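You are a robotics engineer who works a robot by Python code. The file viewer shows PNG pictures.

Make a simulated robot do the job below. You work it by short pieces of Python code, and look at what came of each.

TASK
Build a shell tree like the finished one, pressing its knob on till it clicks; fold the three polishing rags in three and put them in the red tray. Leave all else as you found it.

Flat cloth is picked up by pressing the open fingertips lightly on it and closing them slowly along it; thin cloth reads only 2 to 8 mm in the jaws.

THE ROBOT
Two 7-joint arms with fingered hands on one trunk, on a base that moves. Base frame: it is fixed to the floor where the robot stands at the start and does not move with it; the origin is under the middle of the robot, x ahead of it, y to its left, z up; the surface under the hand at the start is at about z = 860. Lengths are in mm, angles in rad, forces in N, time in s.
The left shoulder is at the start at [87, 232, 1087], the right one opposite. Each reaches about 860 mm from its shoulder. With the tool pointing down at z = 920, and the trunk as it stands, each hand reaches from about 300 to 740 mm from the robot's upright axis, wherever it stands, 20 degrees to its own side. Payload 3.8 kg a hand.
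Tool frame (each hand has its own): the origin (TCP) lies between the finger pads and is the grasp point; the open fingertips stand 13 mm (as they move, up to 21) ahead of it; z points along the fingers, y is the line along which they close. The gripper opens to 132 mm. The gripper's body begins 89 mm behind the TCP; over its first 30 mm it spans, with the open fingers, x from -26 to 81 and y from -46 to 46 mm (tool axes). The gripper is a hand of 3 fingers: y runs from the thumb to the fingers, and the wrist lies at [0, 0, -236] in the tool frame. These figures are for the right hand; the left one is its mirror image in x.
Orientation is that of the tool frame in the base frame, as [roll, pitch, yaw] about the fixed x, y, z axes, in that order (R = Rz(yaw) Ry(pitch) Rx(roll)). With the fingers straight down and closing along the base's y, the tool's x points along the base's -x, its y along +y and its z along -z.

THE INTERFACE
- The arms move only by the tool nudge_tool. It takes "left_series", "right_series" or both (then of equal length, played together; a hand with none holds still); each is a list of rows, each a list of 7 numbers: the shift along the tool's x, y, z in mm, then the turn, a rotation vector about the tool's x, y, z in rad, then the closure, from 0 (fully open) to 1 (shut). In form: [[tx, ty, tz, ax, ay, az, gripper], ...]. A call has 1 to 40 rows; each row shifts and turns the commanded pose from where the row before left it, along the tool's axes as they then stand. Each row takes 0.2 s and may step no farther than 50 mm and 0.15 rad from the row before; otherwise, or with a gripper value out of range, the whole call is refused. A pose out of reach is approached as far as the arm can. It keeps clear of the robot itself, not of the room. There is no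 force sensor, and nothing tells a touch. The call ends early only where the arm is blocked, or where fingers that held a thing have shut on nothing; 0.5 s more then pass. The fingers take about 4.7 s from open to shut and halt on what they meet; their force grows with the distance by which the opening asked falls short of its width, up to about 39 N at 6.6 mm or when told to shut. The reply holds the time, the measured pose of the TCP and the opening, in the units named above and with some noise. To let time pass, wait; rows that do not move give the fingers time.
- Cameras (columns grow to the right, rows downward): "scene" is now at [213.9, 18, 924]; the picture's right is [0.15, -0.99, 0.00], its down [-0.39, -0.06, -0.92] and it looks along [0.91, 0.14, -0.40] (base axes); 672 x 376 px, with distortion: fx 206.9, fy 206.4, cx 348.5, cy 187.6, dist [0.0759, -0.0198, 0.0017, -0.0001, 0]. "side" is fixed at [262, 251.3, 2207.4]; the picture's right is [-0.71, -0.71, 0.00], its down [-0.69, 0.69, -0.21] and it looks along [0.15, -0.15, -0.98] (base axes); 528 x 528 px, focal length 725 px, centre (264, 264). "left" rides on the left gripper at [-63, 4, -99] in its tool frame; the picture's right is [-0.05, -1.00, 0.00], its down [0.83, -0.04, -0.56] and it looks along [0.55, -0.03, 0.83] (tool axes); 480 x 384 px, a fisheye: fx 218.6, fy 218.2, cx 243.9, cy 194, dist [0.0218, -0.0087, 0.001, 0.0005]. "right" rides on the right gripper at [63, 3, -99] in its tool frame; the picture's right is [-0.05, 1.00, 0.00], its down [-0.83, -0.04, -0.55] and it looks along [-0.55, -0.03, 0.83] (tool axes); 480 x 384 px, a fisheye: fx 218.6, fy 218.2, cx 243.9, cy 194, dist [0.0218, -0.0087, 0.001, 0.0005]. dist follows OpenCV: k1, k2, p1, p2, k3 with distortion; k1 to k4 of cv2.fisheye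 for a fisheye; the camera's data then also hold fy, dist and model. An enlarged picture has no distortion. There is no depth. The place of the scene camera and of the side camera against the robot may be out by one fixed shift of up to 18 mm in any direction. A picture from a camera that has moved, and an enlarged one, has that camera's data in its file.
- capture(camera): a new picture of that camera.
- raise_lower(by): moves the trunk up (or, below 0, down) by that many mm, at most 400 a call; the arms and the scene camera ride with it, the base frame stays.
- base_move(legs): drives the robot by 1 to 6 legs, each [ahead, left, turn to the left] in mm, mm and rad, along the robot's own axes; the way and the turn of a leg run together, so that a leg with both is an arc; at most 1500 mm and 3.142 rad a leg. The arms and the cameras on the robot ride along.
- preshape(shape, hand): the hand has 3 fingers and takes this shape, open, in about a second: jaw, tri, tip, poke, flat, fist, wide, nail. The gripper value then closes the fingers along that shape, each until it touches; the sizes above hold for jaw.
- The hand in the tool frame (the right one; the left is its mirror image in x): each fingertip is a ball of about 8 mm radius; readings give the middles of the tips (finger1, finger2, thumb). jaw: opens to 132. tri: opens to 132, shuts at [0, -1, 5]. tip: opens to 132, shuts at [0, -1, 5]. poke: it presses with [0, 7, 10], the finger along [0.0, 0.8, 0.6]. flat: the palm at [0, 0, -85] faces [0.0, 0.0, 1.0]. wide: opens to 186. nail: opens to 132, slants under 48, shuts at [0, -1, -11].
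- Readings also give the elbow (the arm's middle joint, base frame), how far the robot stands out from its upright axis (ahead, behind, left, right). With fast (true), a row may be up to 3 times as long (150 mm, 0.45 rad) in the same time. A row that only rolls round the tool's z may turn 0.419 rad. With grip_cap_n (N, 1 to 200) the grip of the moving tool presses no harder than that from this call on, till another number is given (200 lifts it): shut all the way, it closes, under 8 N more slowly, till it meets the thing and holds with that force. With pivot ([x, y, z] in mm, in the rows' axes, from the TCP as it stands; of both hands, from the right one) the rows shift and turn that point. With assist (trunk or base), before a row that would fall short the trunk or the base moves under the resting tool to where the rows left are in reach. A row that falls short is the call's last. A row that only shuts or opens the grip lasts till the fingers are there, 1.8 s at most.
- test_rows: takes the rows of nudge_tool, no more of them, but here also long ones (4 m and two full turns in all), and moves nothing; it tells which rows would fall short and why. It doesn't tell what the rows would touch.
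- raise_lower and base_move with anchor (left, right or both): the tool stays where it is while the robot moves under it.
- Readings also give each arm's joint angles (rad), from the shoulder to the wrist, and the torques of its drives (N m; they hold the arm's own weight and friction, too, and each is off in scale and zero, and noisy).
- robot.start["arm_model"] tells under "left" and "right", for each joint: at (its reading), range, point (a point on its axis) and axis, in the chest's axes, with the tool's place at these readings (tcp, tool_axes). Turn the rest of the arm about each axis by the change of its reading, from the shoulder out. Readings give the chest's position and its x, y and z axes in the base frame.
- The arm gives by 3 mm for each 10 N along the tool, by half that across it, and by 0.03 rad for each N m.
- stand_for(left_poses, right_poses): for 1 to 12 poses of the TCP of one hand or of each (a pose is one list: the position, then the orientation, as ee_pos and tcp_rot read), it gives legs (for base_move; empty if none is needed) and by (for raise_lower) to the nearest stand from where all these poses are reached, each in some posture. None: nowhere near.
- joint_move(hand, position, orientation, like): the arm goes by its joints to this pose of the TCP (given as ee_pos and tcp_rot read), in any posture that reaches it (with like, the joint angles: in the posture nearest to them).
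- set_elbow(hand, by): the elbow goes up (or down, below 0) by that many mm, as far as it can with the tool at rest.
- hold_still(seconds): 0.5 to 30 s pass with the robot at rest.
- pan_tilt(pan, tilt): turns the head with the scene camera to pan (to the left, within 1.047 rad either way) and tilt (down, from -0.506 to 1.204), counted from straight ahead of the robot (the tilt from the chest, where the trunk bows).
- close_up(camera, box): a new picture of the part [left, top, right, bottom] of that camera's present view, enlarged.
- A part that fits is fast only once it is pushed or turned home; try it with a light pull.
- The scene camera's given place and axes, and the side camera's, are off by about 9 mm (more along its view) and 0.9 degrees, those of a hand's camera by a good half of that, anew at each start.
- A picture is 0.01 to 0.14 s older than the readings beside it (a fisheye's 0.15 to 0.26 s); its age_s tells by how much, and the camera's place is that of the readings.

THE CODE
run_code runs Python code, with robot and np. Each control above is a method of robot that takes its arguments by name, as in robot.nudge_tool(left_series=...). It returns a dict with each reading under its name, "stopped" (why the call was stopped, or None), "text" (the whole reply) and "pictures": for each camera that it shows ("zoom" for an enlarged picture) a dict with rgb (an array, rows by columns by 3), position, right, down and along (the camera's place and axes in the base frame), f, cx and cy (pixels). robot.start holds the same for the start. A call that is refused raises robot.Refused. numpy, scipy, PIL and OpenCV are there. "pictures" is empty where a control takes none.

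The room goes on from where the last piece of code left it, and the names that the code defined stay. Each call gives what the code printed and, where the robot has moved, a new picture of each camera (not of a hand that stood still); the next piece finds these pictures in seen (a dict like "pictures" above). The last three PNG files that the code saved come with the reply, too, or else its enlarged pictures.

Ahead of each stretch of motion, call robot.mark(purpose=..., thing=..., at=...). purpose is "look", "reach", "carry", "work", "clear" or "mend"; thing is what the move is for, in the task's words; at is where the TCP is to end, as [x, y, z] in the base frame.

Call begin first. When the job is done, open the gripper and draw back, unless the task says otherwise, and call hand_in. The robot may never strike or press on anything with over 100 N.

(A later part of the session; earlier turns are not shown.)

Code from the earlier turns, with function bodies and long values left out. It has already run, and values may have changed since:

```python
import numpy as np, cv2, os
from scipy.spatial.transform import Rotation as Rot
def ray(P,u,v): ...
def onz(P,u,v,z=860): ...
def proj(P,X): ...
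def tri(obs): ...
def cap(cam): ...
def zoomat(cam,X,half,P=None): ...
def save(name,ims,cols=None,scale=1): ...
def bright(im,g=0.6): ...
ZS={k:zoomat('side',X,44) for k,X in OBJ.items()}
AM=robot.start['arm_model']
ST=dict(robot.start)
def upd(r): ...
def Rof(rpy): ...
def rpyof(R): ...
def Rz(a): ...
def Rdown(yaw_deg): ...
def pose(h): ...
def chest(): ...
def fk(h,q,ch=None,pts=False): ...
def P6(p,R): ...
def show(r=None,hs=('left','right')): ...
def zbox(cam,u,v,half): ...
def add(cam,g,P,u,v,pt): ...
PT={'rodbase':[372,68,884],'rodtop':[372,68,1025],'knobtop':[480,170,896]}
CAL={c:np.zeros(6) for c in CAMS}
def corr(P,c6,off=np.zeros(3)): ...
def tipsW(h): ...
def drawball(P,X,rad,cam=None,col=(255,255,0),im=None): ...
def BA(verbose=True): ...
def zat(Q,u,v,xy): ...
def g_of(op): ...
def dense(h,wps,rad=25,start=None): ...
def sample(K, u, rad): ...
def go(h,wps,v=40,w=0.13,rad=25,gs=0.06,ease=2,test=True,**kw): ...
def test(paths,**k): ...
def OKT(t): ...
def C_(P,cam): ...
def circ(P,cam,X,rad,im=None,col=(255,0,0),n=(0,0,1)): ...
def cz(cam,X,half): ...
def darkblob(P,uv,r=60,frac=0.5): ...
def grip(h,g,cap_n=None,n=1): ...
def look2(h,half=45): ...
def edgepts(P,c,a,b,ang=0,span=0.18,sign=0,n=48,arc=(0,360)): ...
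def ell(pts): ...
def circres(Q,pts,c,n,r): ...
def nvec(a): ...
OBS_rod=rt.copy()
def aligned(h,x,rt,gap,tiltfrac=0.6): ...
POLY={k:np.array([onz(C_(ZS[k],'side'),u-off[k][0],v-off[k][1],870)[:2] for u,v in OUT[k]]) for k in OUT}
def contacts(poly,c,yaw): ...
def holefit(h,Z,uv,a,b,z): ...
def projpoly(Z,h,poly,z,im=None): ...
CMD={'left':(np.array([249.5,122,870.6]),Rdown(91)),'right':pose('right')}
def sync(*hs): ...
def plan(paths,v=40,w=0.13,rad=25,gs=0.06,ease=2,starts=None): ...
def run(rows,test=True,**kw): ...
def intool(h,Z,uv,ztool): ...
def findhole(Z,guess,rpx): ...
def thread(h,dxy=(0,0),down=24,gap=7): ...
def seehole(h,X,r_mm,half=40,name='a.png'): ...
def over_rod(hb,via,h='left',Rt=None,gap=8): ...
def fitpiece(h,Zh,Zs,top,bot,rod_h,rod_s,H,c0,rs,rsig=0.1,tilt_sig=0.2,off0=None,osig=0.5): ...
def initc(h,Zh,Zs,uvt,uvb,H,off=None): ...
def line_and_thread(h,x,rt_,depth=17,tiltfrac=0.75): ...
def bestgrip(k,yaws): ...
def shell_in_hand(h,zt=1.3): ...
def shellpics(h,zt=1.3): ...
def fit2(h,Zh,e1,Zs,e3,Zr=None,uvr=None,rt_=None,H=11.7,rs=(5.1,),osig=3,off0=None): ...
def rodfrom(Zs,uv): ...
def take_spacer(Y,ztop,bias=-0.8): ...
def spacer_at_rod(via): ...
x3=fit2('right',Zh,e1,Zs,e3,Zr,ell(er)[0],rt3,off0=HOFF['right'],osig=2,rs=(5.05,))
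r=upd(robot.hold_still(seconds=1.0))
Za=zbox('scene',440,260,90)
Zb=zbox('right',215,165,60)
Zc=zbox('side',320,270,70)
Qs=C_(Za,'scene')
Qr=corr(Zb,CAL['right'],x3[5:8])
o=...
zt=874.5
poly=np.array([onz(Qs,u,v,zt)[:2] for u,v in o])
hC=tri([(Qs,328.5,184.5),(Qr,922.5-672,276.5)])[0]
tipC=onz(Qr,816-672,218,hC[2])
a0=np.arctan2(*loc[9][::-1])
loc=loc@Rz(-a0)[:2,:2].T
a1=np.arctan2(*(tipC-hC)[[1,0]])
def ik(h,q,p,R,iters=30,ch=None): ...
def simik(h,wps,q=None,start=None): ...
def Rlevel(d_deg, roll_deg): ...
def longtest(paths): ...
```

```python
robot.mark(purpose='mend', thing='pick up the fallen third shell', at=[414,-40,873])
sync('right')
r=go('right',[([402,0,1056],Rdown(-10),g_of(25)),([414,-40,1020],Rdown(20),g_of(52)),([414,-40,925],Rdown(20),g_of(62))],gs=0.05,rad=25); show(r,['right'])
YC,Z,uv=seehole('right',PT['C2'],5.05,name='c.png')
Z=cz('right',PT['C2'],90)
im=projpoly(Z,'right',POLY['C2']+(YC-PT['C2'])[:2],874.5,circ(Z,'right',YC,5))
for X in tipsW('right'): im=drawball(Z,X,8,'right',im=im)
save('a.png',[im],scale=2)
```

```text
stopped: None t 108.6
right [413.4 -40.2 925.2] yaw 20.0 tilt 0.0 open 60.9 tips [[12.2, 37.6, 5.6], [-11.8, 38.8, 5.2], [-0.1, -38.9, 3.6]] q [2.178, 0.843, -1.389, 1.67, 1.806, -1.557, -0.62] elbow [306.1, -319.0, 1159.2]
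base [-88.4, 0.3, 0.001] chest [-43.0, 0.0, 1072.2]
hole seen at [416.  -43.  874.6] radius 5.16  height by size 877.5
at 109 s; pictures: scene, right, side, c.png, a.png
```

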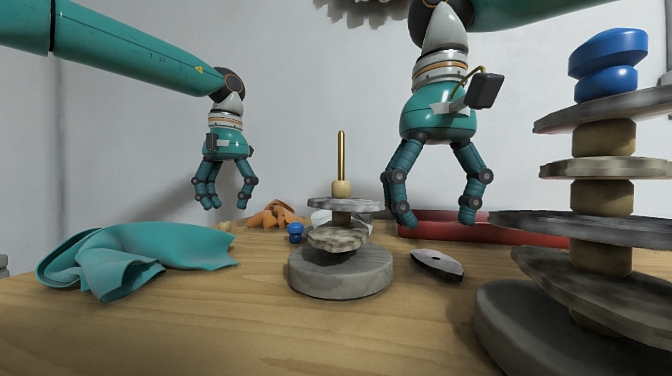

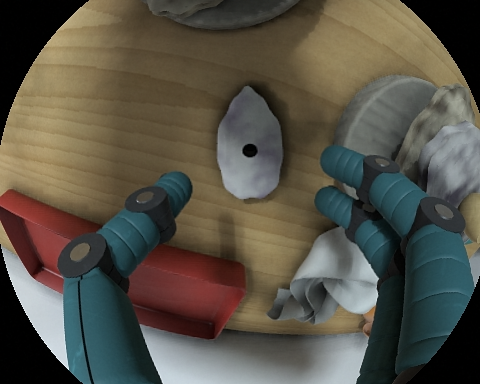

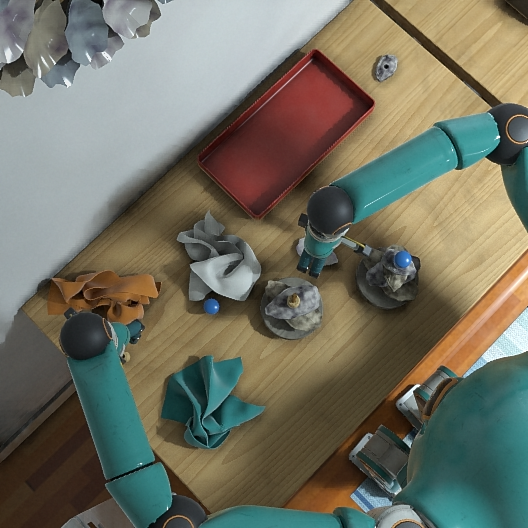

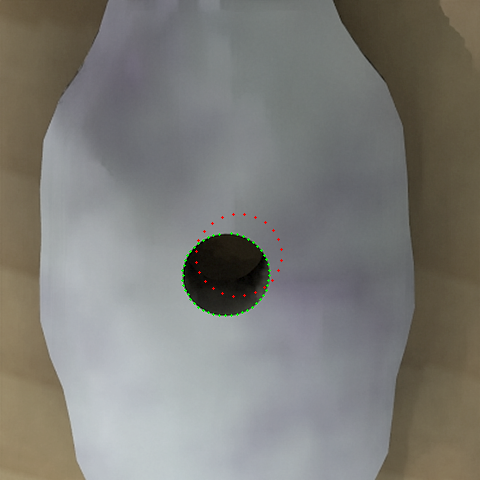

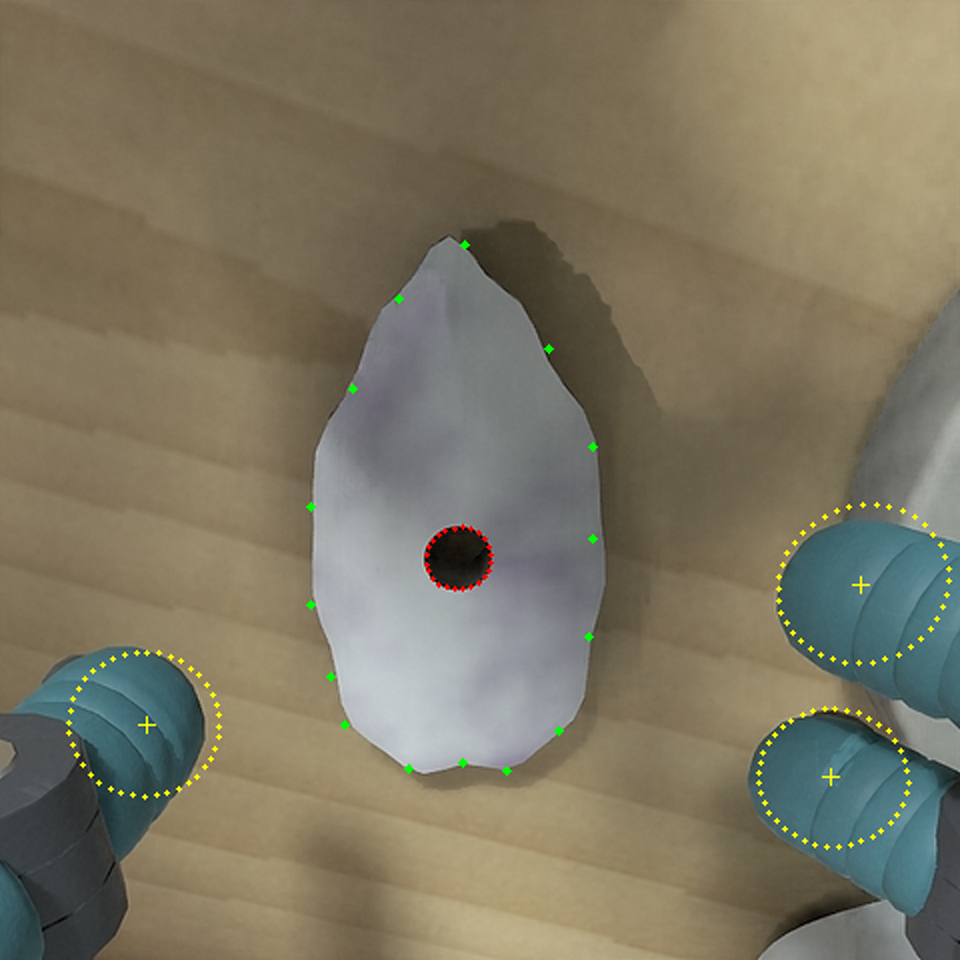

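```python
t=np.array([415.3,-43.4,873])
r=go('right',[(t+[0,0,25],Rdown(19),g_of(60)),(t+[0,0,6],),(t,)],v=[16,12,4]); show(r,['right'])
r=grip('right',1.0,10); show(r,['right'])
assert 33<ST['right_opening']<46
r=go('right',[(t+[0,0,30],)],v=9)
ht,ratio=shell_in_hand('right'); show(r,['right'])
Zs=cz('scene',pose('right')[0],56); save('a.png',[bright(Zs)],scale=2)
```

```text
right measured - commanded [0.1 0.4 1.7] ang 0.005
stopped: None t 110.5
right [415.4 -43.  874.7] yaw 19.1 tilt 0.3 open 60.5 tips [[11.2, 39.5, 5.4], [-12.3, 38.2, 4.6], [0.1, -40.5, 3.8]] q [2.108, 0.838, -1.443, 1.698, 1.735, -1.466, -0.595] elbow [310.1, -323.0, 1136.0]
base [-88.4, 0.3, 0.001] chest [-43.3, 0.0, 1072.4]
   right measured - commanded [0.1 0.5 1.6] ang 0.004
stopped: None t 112.0
right [415.4 -42.9 874.6] yaw 19.0 tilt 0.2 open 39.1 tips [[12.5, 27.6, 4.9], [-11.7, 30.0, 4.7], [-0.3, -27.4, 3.9]] q [2.108, 0.836, -1.445, 1.696, 1.735, -1.468, -0.595] elbow [310.0, -322.0, 1135.8]
base [-88.4, 0.3, 0.001] chest [-43.2, 0.0, 1072.3]
hole top in tool [-2.2  0.3  1.3] (array([243.2, 266.4]), 61.699440002441406, 74.14099884033203, 83.03675842285156) expected a 72.52058228204777
stopped: None t 113.5
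right [415.1 -43.8 902.7] yaw 19.0 tilt 0.1 open 39.1 tips [[12.5, 27.6, 4.9], [-11.7, 30.0, 4.7], [-0.3, -27.4, 3.9]] q [2.147, 0.846, -1.414, 1.686, 1.775, -1.52, -0.602] elbow [307.0, -322.1, 1149.0]
base [-88.4, 0.3, 0.001] chest [-43.0, 0.0, 1072.3]
at 114 s; pictures: scene, right, side, c.png, a.png
```

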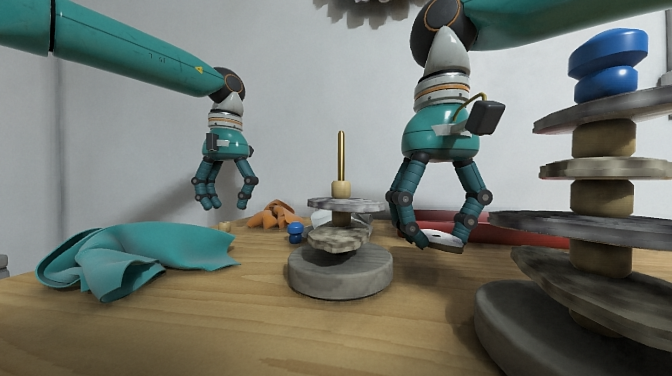

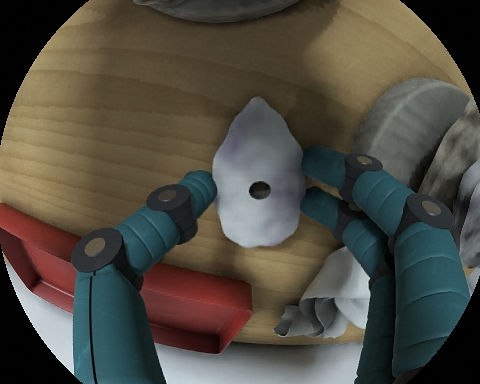

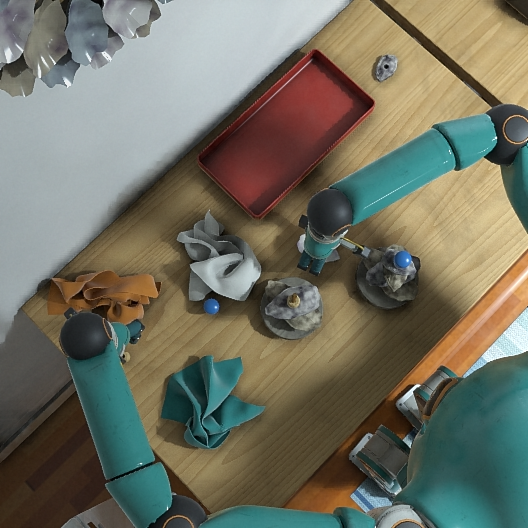

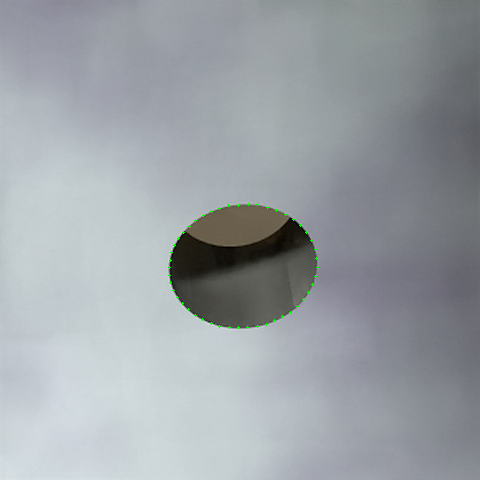

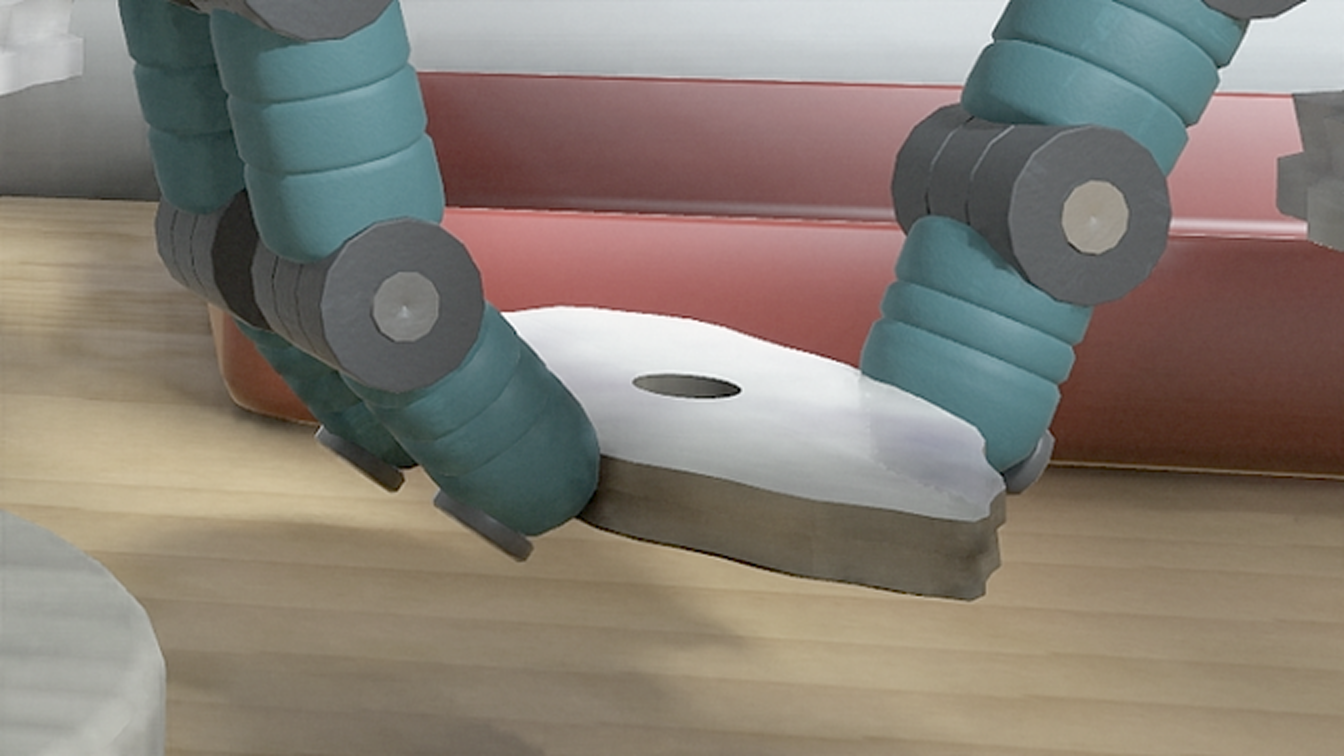

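```python
H=np.array([488,-20,1072.]); dd=-80; dv=np.array([np.cos(np.radians(dd)),np.sin(np.radians(dd)),0])
Lpre=H-dv*(26+45)+[0,0,-7]
Rm=Rot.from_matrix([Rdown(0),Rlevel(dd,-90)]).mean().as_matrix()
paths={'left':[([525,320,985],None,g_of(46)),([495,200,1060],Rm),([472,110,1068],Rlevel(dd,-100)),(Lpre,Rlevel(dd,-179.9),g_of(42))],
       'right':[([416,-44,970],Rdown(19)),([445,-40,1050],Rdown(45)),([475,-28,1070],Rdown(80)),(H,Rdown(101))]}
simik('left',paths['left']); simik('right',paths['right'])
robot.mark(purpose='mend', thing='pass the third shell to the left hand to turn it over', at=[float(v) for v in H])
r=run(plan(paths,v=38,w=0.14,rad=30)); show(r)
Zs=cz('scene',H+[0,25,-5],70); Zl=cz('left',H,70); Zt=cz('side',H+[0,30,0],50)
save('a.png',[bright(Zs)],scale=2); save('b.png',[bright(Zl),bright(Zt)],scale=1.5)
```

```text
[2.19, 1.23, -1.49, 1.2, -1.3, 1.69, -1.11] err 0.000 elbow [ 248.2  424.2 1176.8]
   [2.09, 1.15, -1.33, 0.92, -0.57, 1.77, -0.43] err 0.000 elbow [ 265.3  411.3 1153.2]
   [1.63, 1.48, -1.17, 1.76, 0.19, 0.73, 0.01] err 0.000 elbow [ 181.6  505.1 1098.2]
   [1.91, 1.39, -1.5, 1.8, 0.44, 0.61, 1.19] err 0.000 elbow [ 214.7  476.2 1125.2]
   [2.25, 0.86, -1.37, 1.62, 1.87, -1.63, -0.64] err 0.000 elbow [ 299.7 -318.4 1181.4]
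   [2.36, 0.78, -1.31, 1.34, 1.92, -1.79, -1.23] err 0.000 elbow [ 295.7 -288.1 1211.4]
   [2.38, 0.67, -1.29, 1.1, 1.87, -1.86, -1.96] err 0.000 elbow [ 299.3 -251.6 1213.7]
   [2.39, 0.61, -1.28, 0.98, 1.84, -1.88, -2.38] err 0.000 elbow [ 300.9 -232.3 1211.4]
   left measured - commanded [ 0.  -1.5 -1.8] ang 0.009
stopped: None t 120.4
left [ 475.7   48.4 1063.2] yaw -170.3 tilt 89.6 open 42.5 tips [[-13.3, 29.2, 4.2], [12.0, 29.2, 5.2], [0.0, -30.5, 4.8]] q [1.883, 1.379, -1.466, 1.789, 0.401, 0.607, 1.218] elbow [216.0, 476.1, 1122.1]
right [ 488.2  -19.8 1071.1] yaw 101.1 tilt 0.2 open 37.7 tips [[12.5, 27.6, 4.9], [-11.8, 29.0, 5.0], [0.4, -28.0, 5.1]] q [2.388, 0.609, -1.29, 0.979, 1.838, -1.874, -2.388] elbow [301.1, -231.0, 1212.0]
base [-88.4, 0.3, 0.001] chest [-43.1, 0.1, 1072.9]
at 120 s; pictures: scene, right, left, side, a.png, b.png
```

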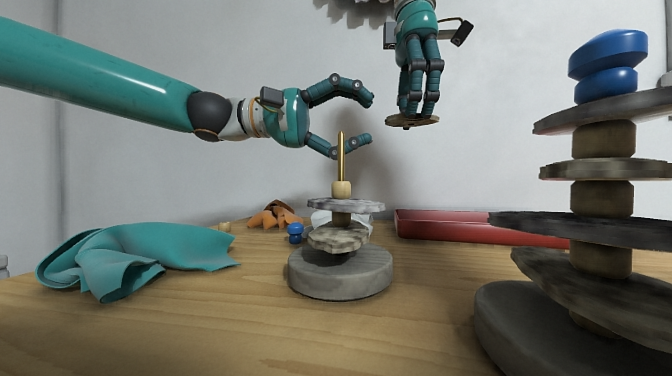

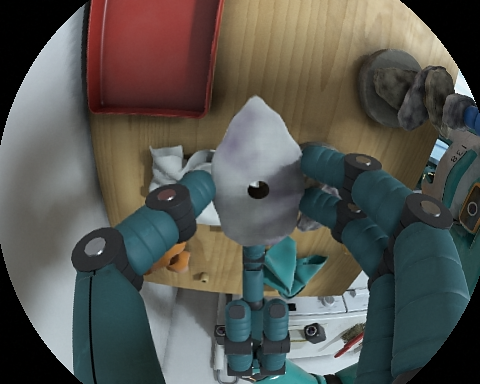

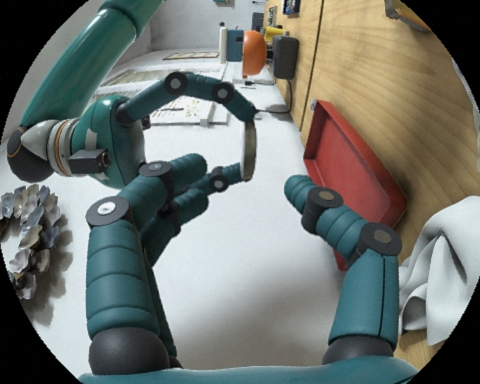

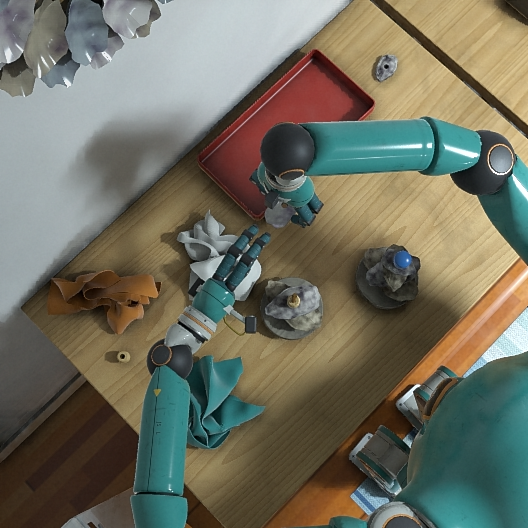

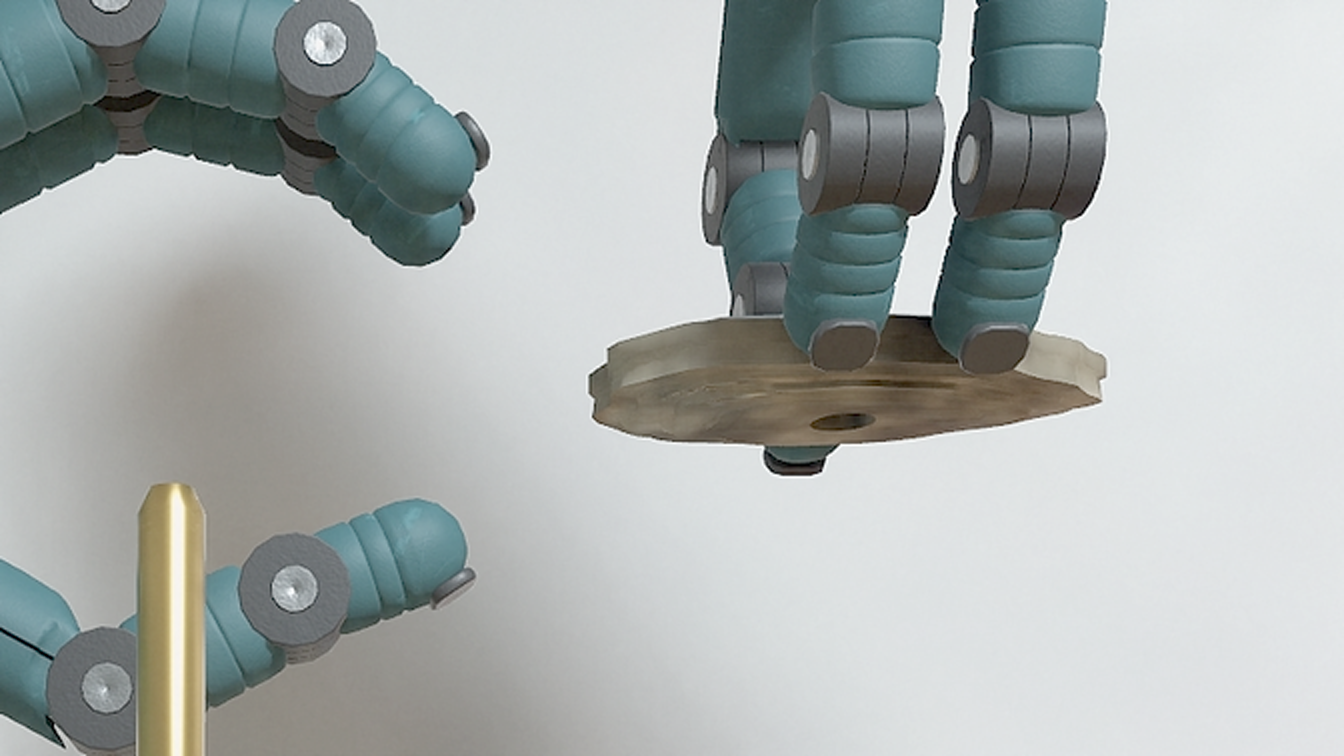

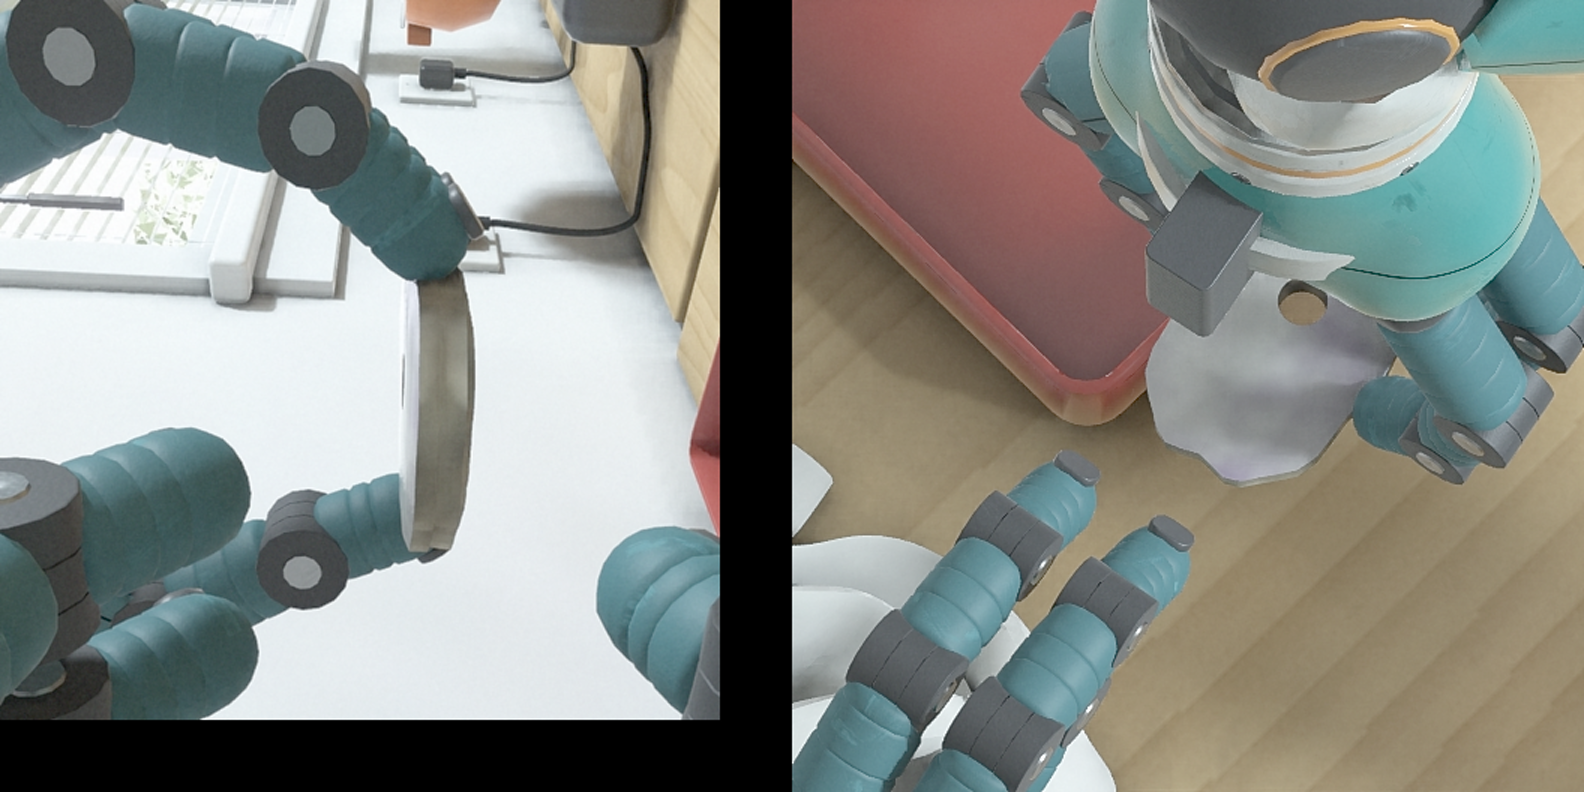

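```python
Qs=C_(Zs,'scene'); Qt=C_(Zt,'side')
sd_=lambda u,v:((u-792)/1.5,v/1.5)
Qt2=corr(Zt,CAL['side'],np.array([0,0,-11.7]))
hb_,e=tri([(Qs,842/2,421/2),(Qt2,*sd_(1302.5,302))]); print('hole bottom',hb_,e)
fa,e=tri([(Qs,425/2,160/2),(Qt,*sd_(1155,555))]); print(fa,e)
fb,e=tri([(Qs,415/2,218/2),(Qt,*sd_(1062,490))]); print(fb,e)
fm=(fa+fb)/2; o,d=ray(Qs,415/2,550/2); th=o+d*((fm[:2]-o[:2])@d[:2])/(d[:2]@d[:2]); print('thumb',th, tipsW('left'))
mid=(fm+th)/2
be=onz(Qt,*sd_(1240,478),hb_[2]+11); print('blunt end',be-hb_)
goal=hb_-27*dv+[0,0,6.5]; print('shift',goal-mid)
```

```text
hole bottom [ 485.7  -20.8 1057.4] [0.2, 0.2]
[ 464.2   44.2 1095.4] [1.1, 1.1]
[ 486.8   47.8 1094.9] [1.2, 1.2]
thumb [ 475.4   47.5 1036.8] [array([ 463.3,   41.8, 1092.3]), array([ 488.4,   45.1, 1092.4]), array([ 476.5,   43.9, 1032.7])]
blunt end [-17.2  35.2  11. ]
shift [  5.6 -41.   -2. ]
at 120 s; pictures: none, as the robot has not moved
```

```python
p,R=CMD['left']; pm=pose('left')[0]
tgt=pm+np.array([2.9,-41.7,-2.0])+[0,0.7,0.9]
r=go('left',[(tgt,R,g_of(34))],v=12); show(r,['left'])
r=grip('left',1.0,16); show(r)
Zs=cz('scene',H+[0,15,-5],60); Zl=cz('left',H+[0,20,-5],70); Zt=cz('side',H+[0,20,0],44)
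save('a.png',[bright(Zs)],scale=2); save('b.png',[bright(Zl),bright(Zt)],scale=1.5)
```

```text
left measured - commanded [-0.6 -1.1 -2. ] ang 0.009
stopped: None t 122.0
left [ 478.     6.3 1060.1] yaw -170.3 tilt 89.6 open 34.7 tips [[-11.9, 25.3, 4.5], [12.0, 25.0, 5.0], [0.1, -26.0, 4.2]] q [1.883, 1.283, -1.438, 1.789, 0.414, 0.506, 1.197] elbow [238.1, 455.8, 1113.9]
base [-88.4, 0.3, 0.001] chest [-43.0, -0.0, 1072.9]
   left measured - commanded [-0.9 -1.5 -2.2] ang 0.009
stopped: None t 124.0
left [ 477.7    5.9 1059.9] yaw -170.3 tilt 89.5 open 7.8 tips [[-12.4, 13.0, 3.7], [11.7, 12.1, 4.0], [0.0, -9.2, 2.4]] q [1.883, 1.281, -1.438, 1.791, 0.414, 0.504, 1.197] elbow [238.2, 454.9, 1114.0]
right [ 488.2  -19.7 1071.5] yaw 101.1 tilt 0.2 open 38.1 tips [[12.5, 27.6, 4.9], [-11.8, 29.0, 5.0], [0.4, -27.3, 4.5]] q [2.388, 0.609, -1.288, 0.979, 1.84, -1.874, -2.388] elbow [301.1, -231.0, 1212.0]
base [-88.4, 0.3, 0.001] chest [-43.1, 0.1, 1072.9]
at 124 s; pictures: scene, left, side, a.png, b.png
```

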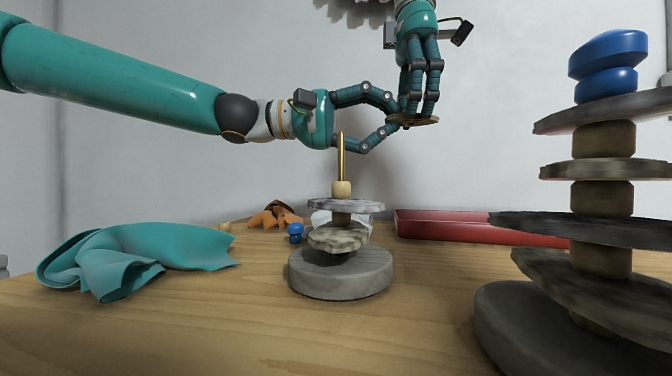

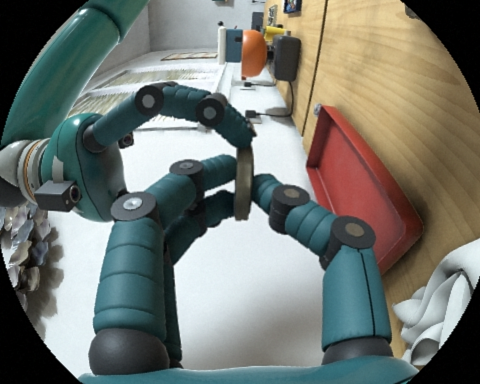

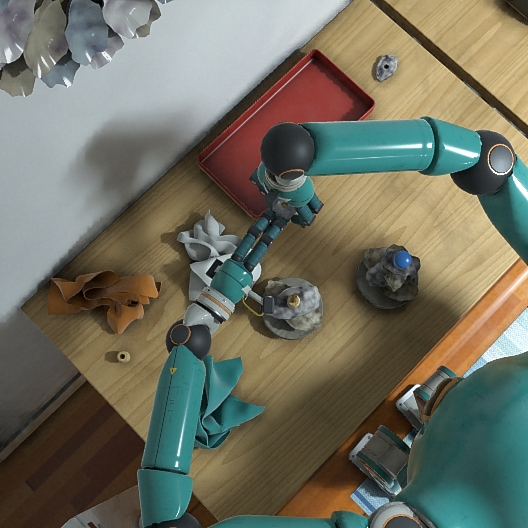

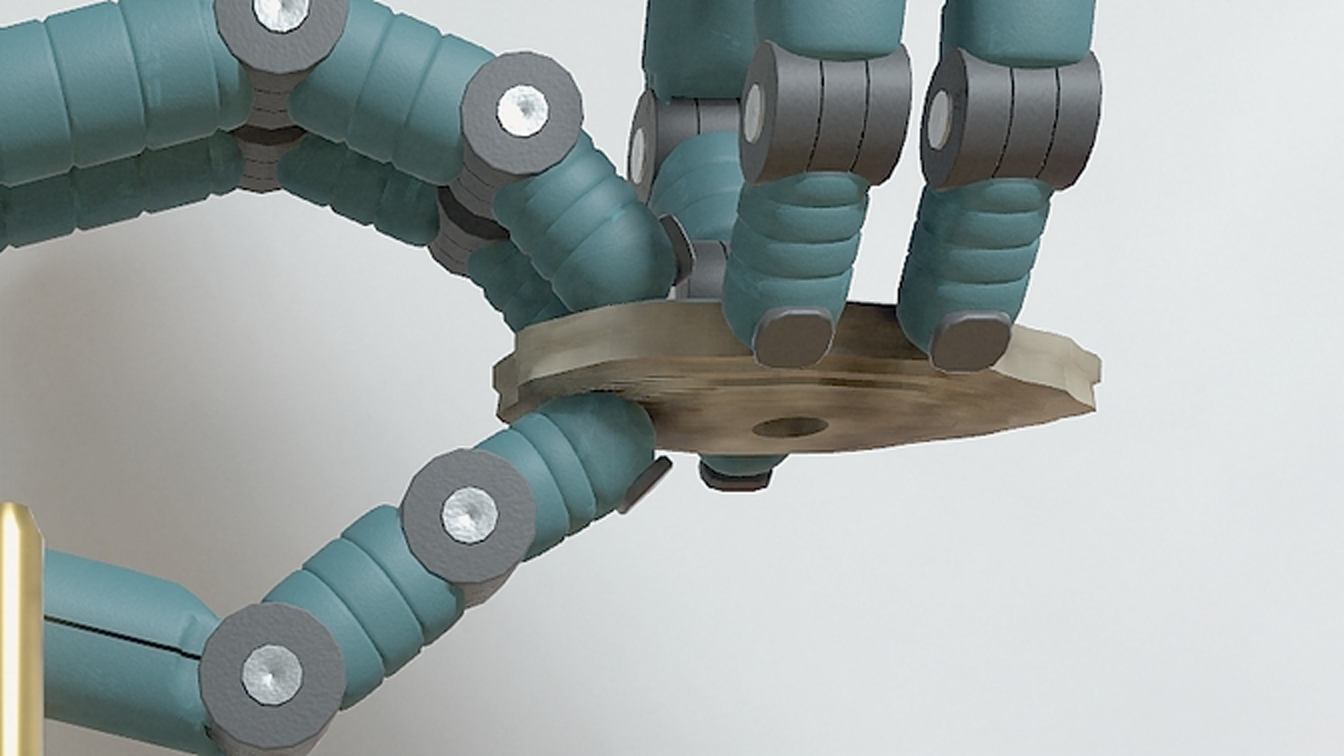

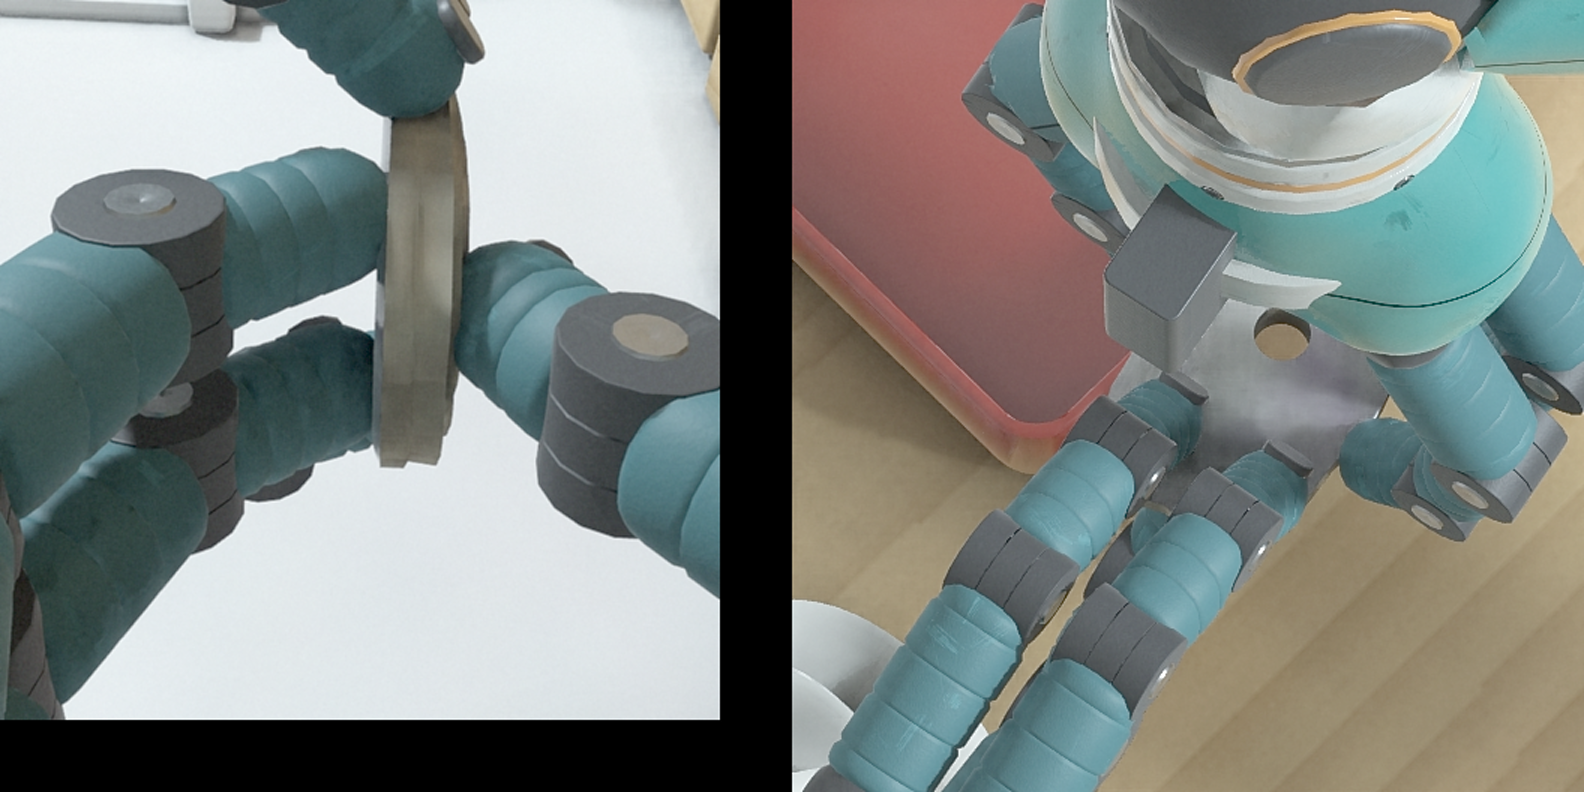

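```python
robot.mark(purpose='clear', thing='third shell, now in the left hand', at=[500,-200,1040])
r=grip('right',g_of(64))
r=go('right',[([490,-32,1085],),([505,-120,1075],Rdown(80)),([510,-250,1020],Rdown(10),g_of(64))],w=0.14); show(r)
robot.mark(purpose='carry', thing='third shell, right side up, onto the rod', at=[360,95,1000])
dd=-65; dv=np.array([np.cos(np.radians(dd)),np.sin(np.radians(dd)),0])
tg=np.array([373.4,64,1041])-dv*31.5
W=[([470,60,1072],Rlevel(-78,-120)),([450,125,1072],Rlevel(-74,-50)),([385,150,1058],Rlevel(-68,0)),(tg-dv*22+[0,0,5],Rlevel(dd,0)),(tg,)]
simik('left',W)
r=go('left',W,v=[30,30,30,25,10],w=0.14,rad=25); show(r,['left'])
Zs=cz('scene',OBS_rod+[0,5,8],56); Zt=cz('side',OBS_rod,44); Zl=cz('left',OBS_rod+[0,0,8],50)
save('a.png',[circ(Zs,'scene',OBS_rod,2.4)],scale=2); save('b.png',[circ(Zt,'side',OBS_rod,2.4),bright(Zl)],scale=1.5)
```

```text
stopped: None t 128.5
left [ 477.7    6.1 1059.9] yaw -170.3 tilt 89.5 open 7.8 tips [[-12.4, 13.0, 3.7], [11.7, 12.1, 4.0], [0.0, -9.2, 2.4]] q [1.885, 1.283, -1.438, 1.791, 0.414, 0.506, 1.197] elbow [238.1, 455.9, 1114.0]
right [ 509.8 -250.  1019.9] yaw 10.0 tilt 0.1 open 63.9 tips [[12.7, 38.9, 4.9], [-12.8, 40.0, 5.1], [0.5, -41.1, 5.2]] q [2.321, 1.148, -1.546, 1.265, 1.916, -1.712, -1.126] elbow [255.1, -398.1, 1204.0]
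base [-88.4, 0.3, 0.001] chest [-42.9, -0.0, 1072.6]
   [1.65, 1.41, -1.14, 1.85, 0.17, 0.53, 0.38] err 0.000 elbow [ 200.4  492.3 1091.5]
   [1.23, 1.52, -0.69, 1.93, -0.01, 0.56, -0.68] err 0.000 elbow [ 143.2  528.4 1068.5]
   [0.52, 1.58, -0.03, 2.2, -0.05, 0.41, -1.53] err 0.000 elbow [  63.2  556.3 1053.9]
   [0.49, 1.56, -0.04, 2.41, -0.07, 0.16, -1.55] err 0.000 elbow [  59.9  556.8 1046.9]
   [0.71, 1.54, -0.27, 2.41, -0.1, 0.09, -1.55] err 0.000 elbow [  86.   549.8 1042.8]
stopped: None t 134.8
left [ 359.5   92.  1040.1] yaw 24.9 tilt 89.7 open 6.8 tips [[-12.4, 13.0, 3.7], [11.7, 12.1, 4.0], [0.1, -9.9, 4.3]] q [0.721, 1.552, -0.284, 2.405, -0.063, 0.087, -1.581] elbow [86.0, 549.9, 1046.1]
base [-88.4, 0.3, 0.001] chest [-43.1, 0.1, 1072.6]
at 135 s; pictures: scene, right, left, side, a.png, b.png
```

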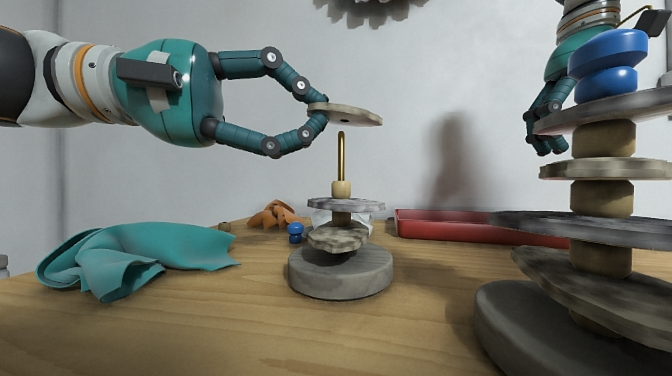

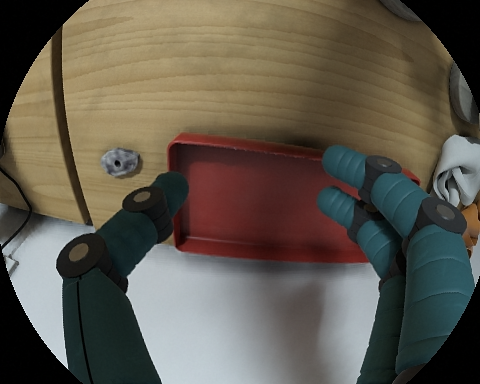

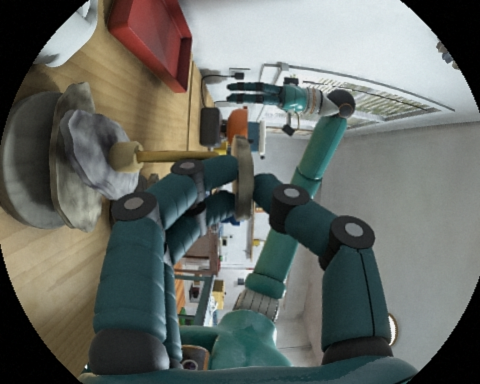

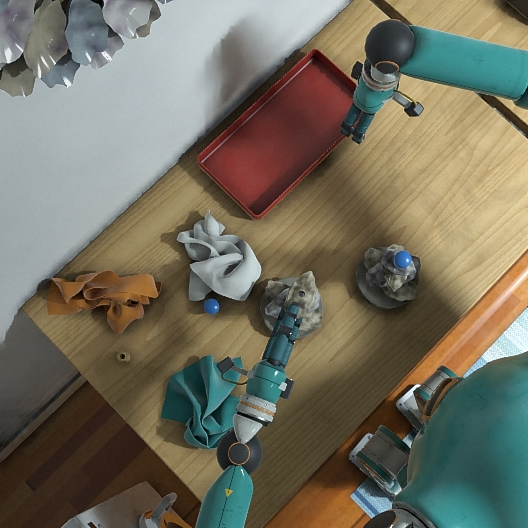

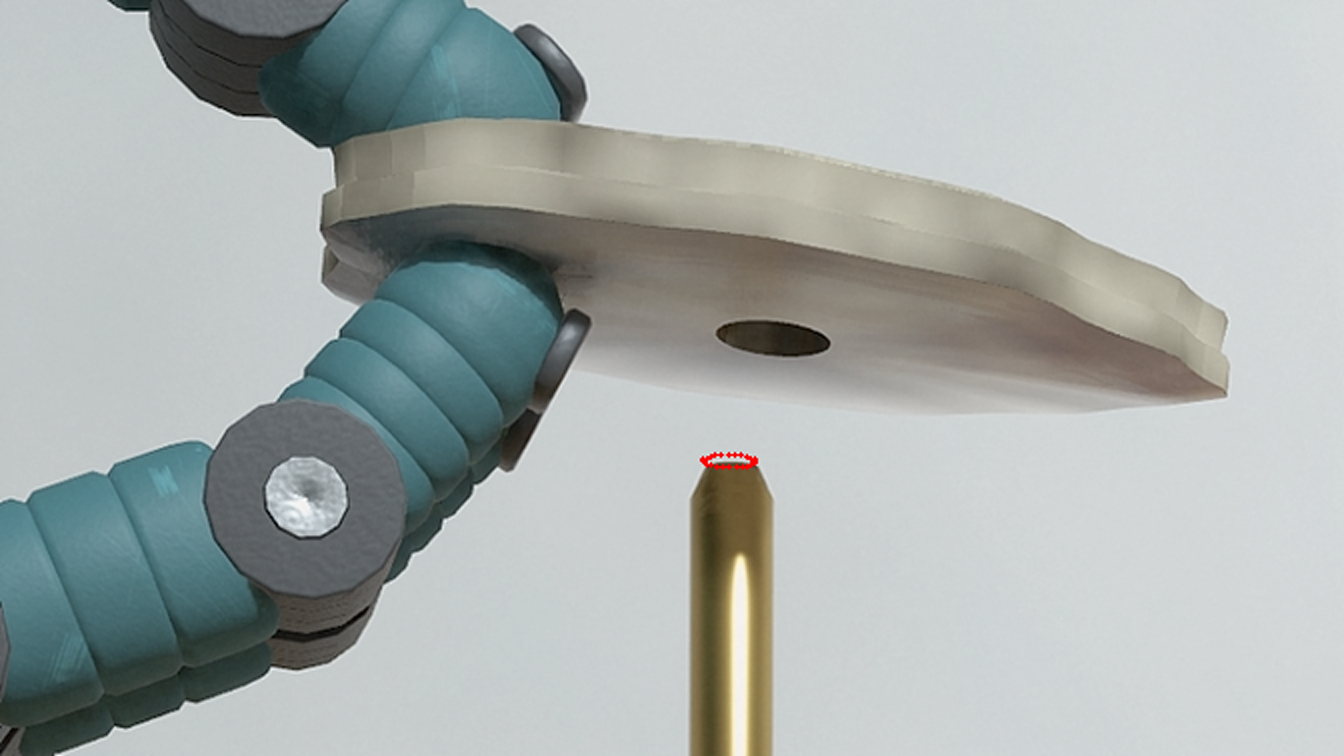

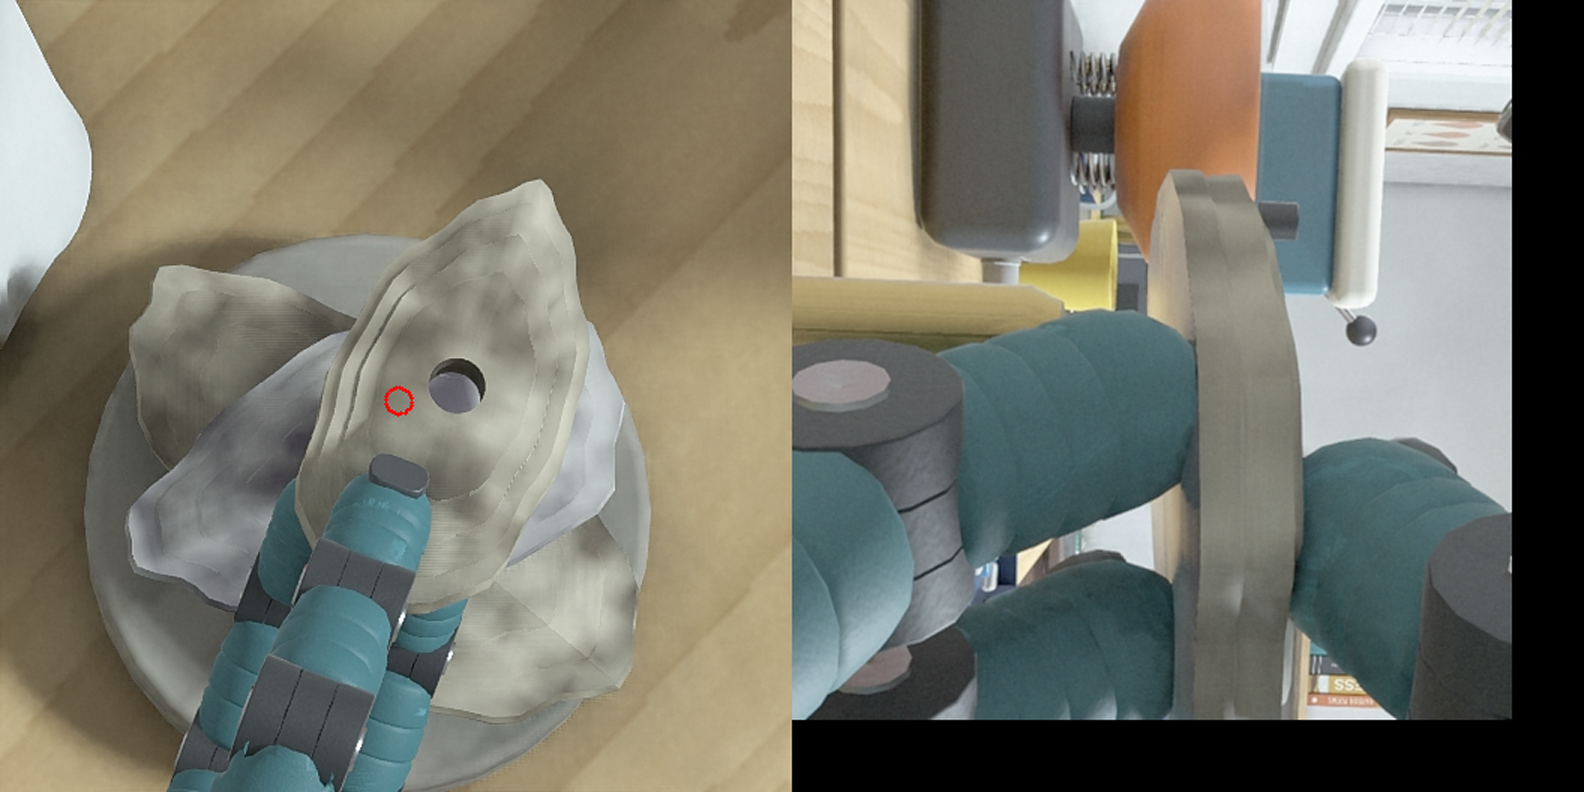

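```python
rtS=onz(C_(ZS['stand'],'side'),278.5,182,1023.8); print(rtS,OBS_rod)
def fit_side(Zt,uvt,Zs,uvb,ab,uvrod,H=11.7):
    e1=edgepts(Zt,np.array(uvt),18.7,18.5,sign=0,span=.2); e3=edgepts(Zs,np.array(uvb),ab[0],ab[1],ang=ab[2],sign=1); print(ell(e1),ell(e3))
    rt_=rodfrom(Zs,uvrod); off=rt_-rtS; off[2]=0
    return fit2('side',Zt,e1,Zs,e3,rt_=rt_,H=H,rs=(5.07,),osig=0.15,off0=off),rt_
x4,rt4=fit_side(Zt,(457/1.5,386/1.5),Zs,(773.5/2,338.5/2),(28.5,8.7,5),(732.5/2,464/2))
```

```text
[ 373.2   65.5 1023.8] [ 373.2   65.9 1024. ]
(array([304.6, 257.2]), 18.360870361328125, 18.917287826538086, 112.06304931640625) (array([386.7, 169.2]), 8.690228462219238, 28.669015884399414, 95.98889923095703)
triangulated [ 365.8   59.9 1032.8] [0.2, 0.2]
bottom centre [365.65, 60.15, 1032.7] axis tilt deg (x,y) [ 1.2 -3.9] hand off [ 0.2 -0.2  0. ] H 11.45 radii [5.09] cost 6.5
rod - piece [7.74, 5.35, -8.97]
at 135 s; pictures: none, as the robot has not moved
```

```python
xx=x4.copy(); xx[5:8]=0
# the hand's own offset does not matter here: shift the told pose by the measured difference
pm,Rm=pose('left'); pc,Rc_=CMD['left']
c=pm+Rm@np.array([0,5.5,31.5]); n=nvec(x4[3:5]); dR=Rot.from_rotvec(np.cross(n,[0,0,1])*0.8).as_matrix()
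p=c+(rt4-x4[:3])+[0,0,4.5]+dR@(pm-c)+0.5*(pc-pm)
r=go('left',[(p+[0,0,2],dR@Rc_),(p,)],v=6,w=0.03,rad=1); show(r,['left'])
Zs=cz('scene',OBS_rod+[0,5,8],56); Zt=cz('side',OBS_rod,44)
save('a.png',[circ(Zs,'scene',OBS_rod,2.4)],scale=2); save('b.png',[circ(Zt,'side',OBS_rod,2.4)[150:380,150:380]],scale=3)
```

```text
stopped: None t 136.1
left [ 367.5   97.3 1034. ] yaw 24.8 tilt 93.0 open 6.8 tips [[-12.4, 13.0, 3.7], [11.7, 12.1, 4.0], [0.1, -9.9, 4.3]] q [0.663, 1.456, -0.253, 2.361, -0.093, 0.133, -1.623] elbow [84.1, 546.9, 1013.9]
base [-88.4, 0.3, 0.001] chest [-42.9, -0.0, 1072.6]
at 136 s; pictures: scene, left, side, a.png, b.png
```

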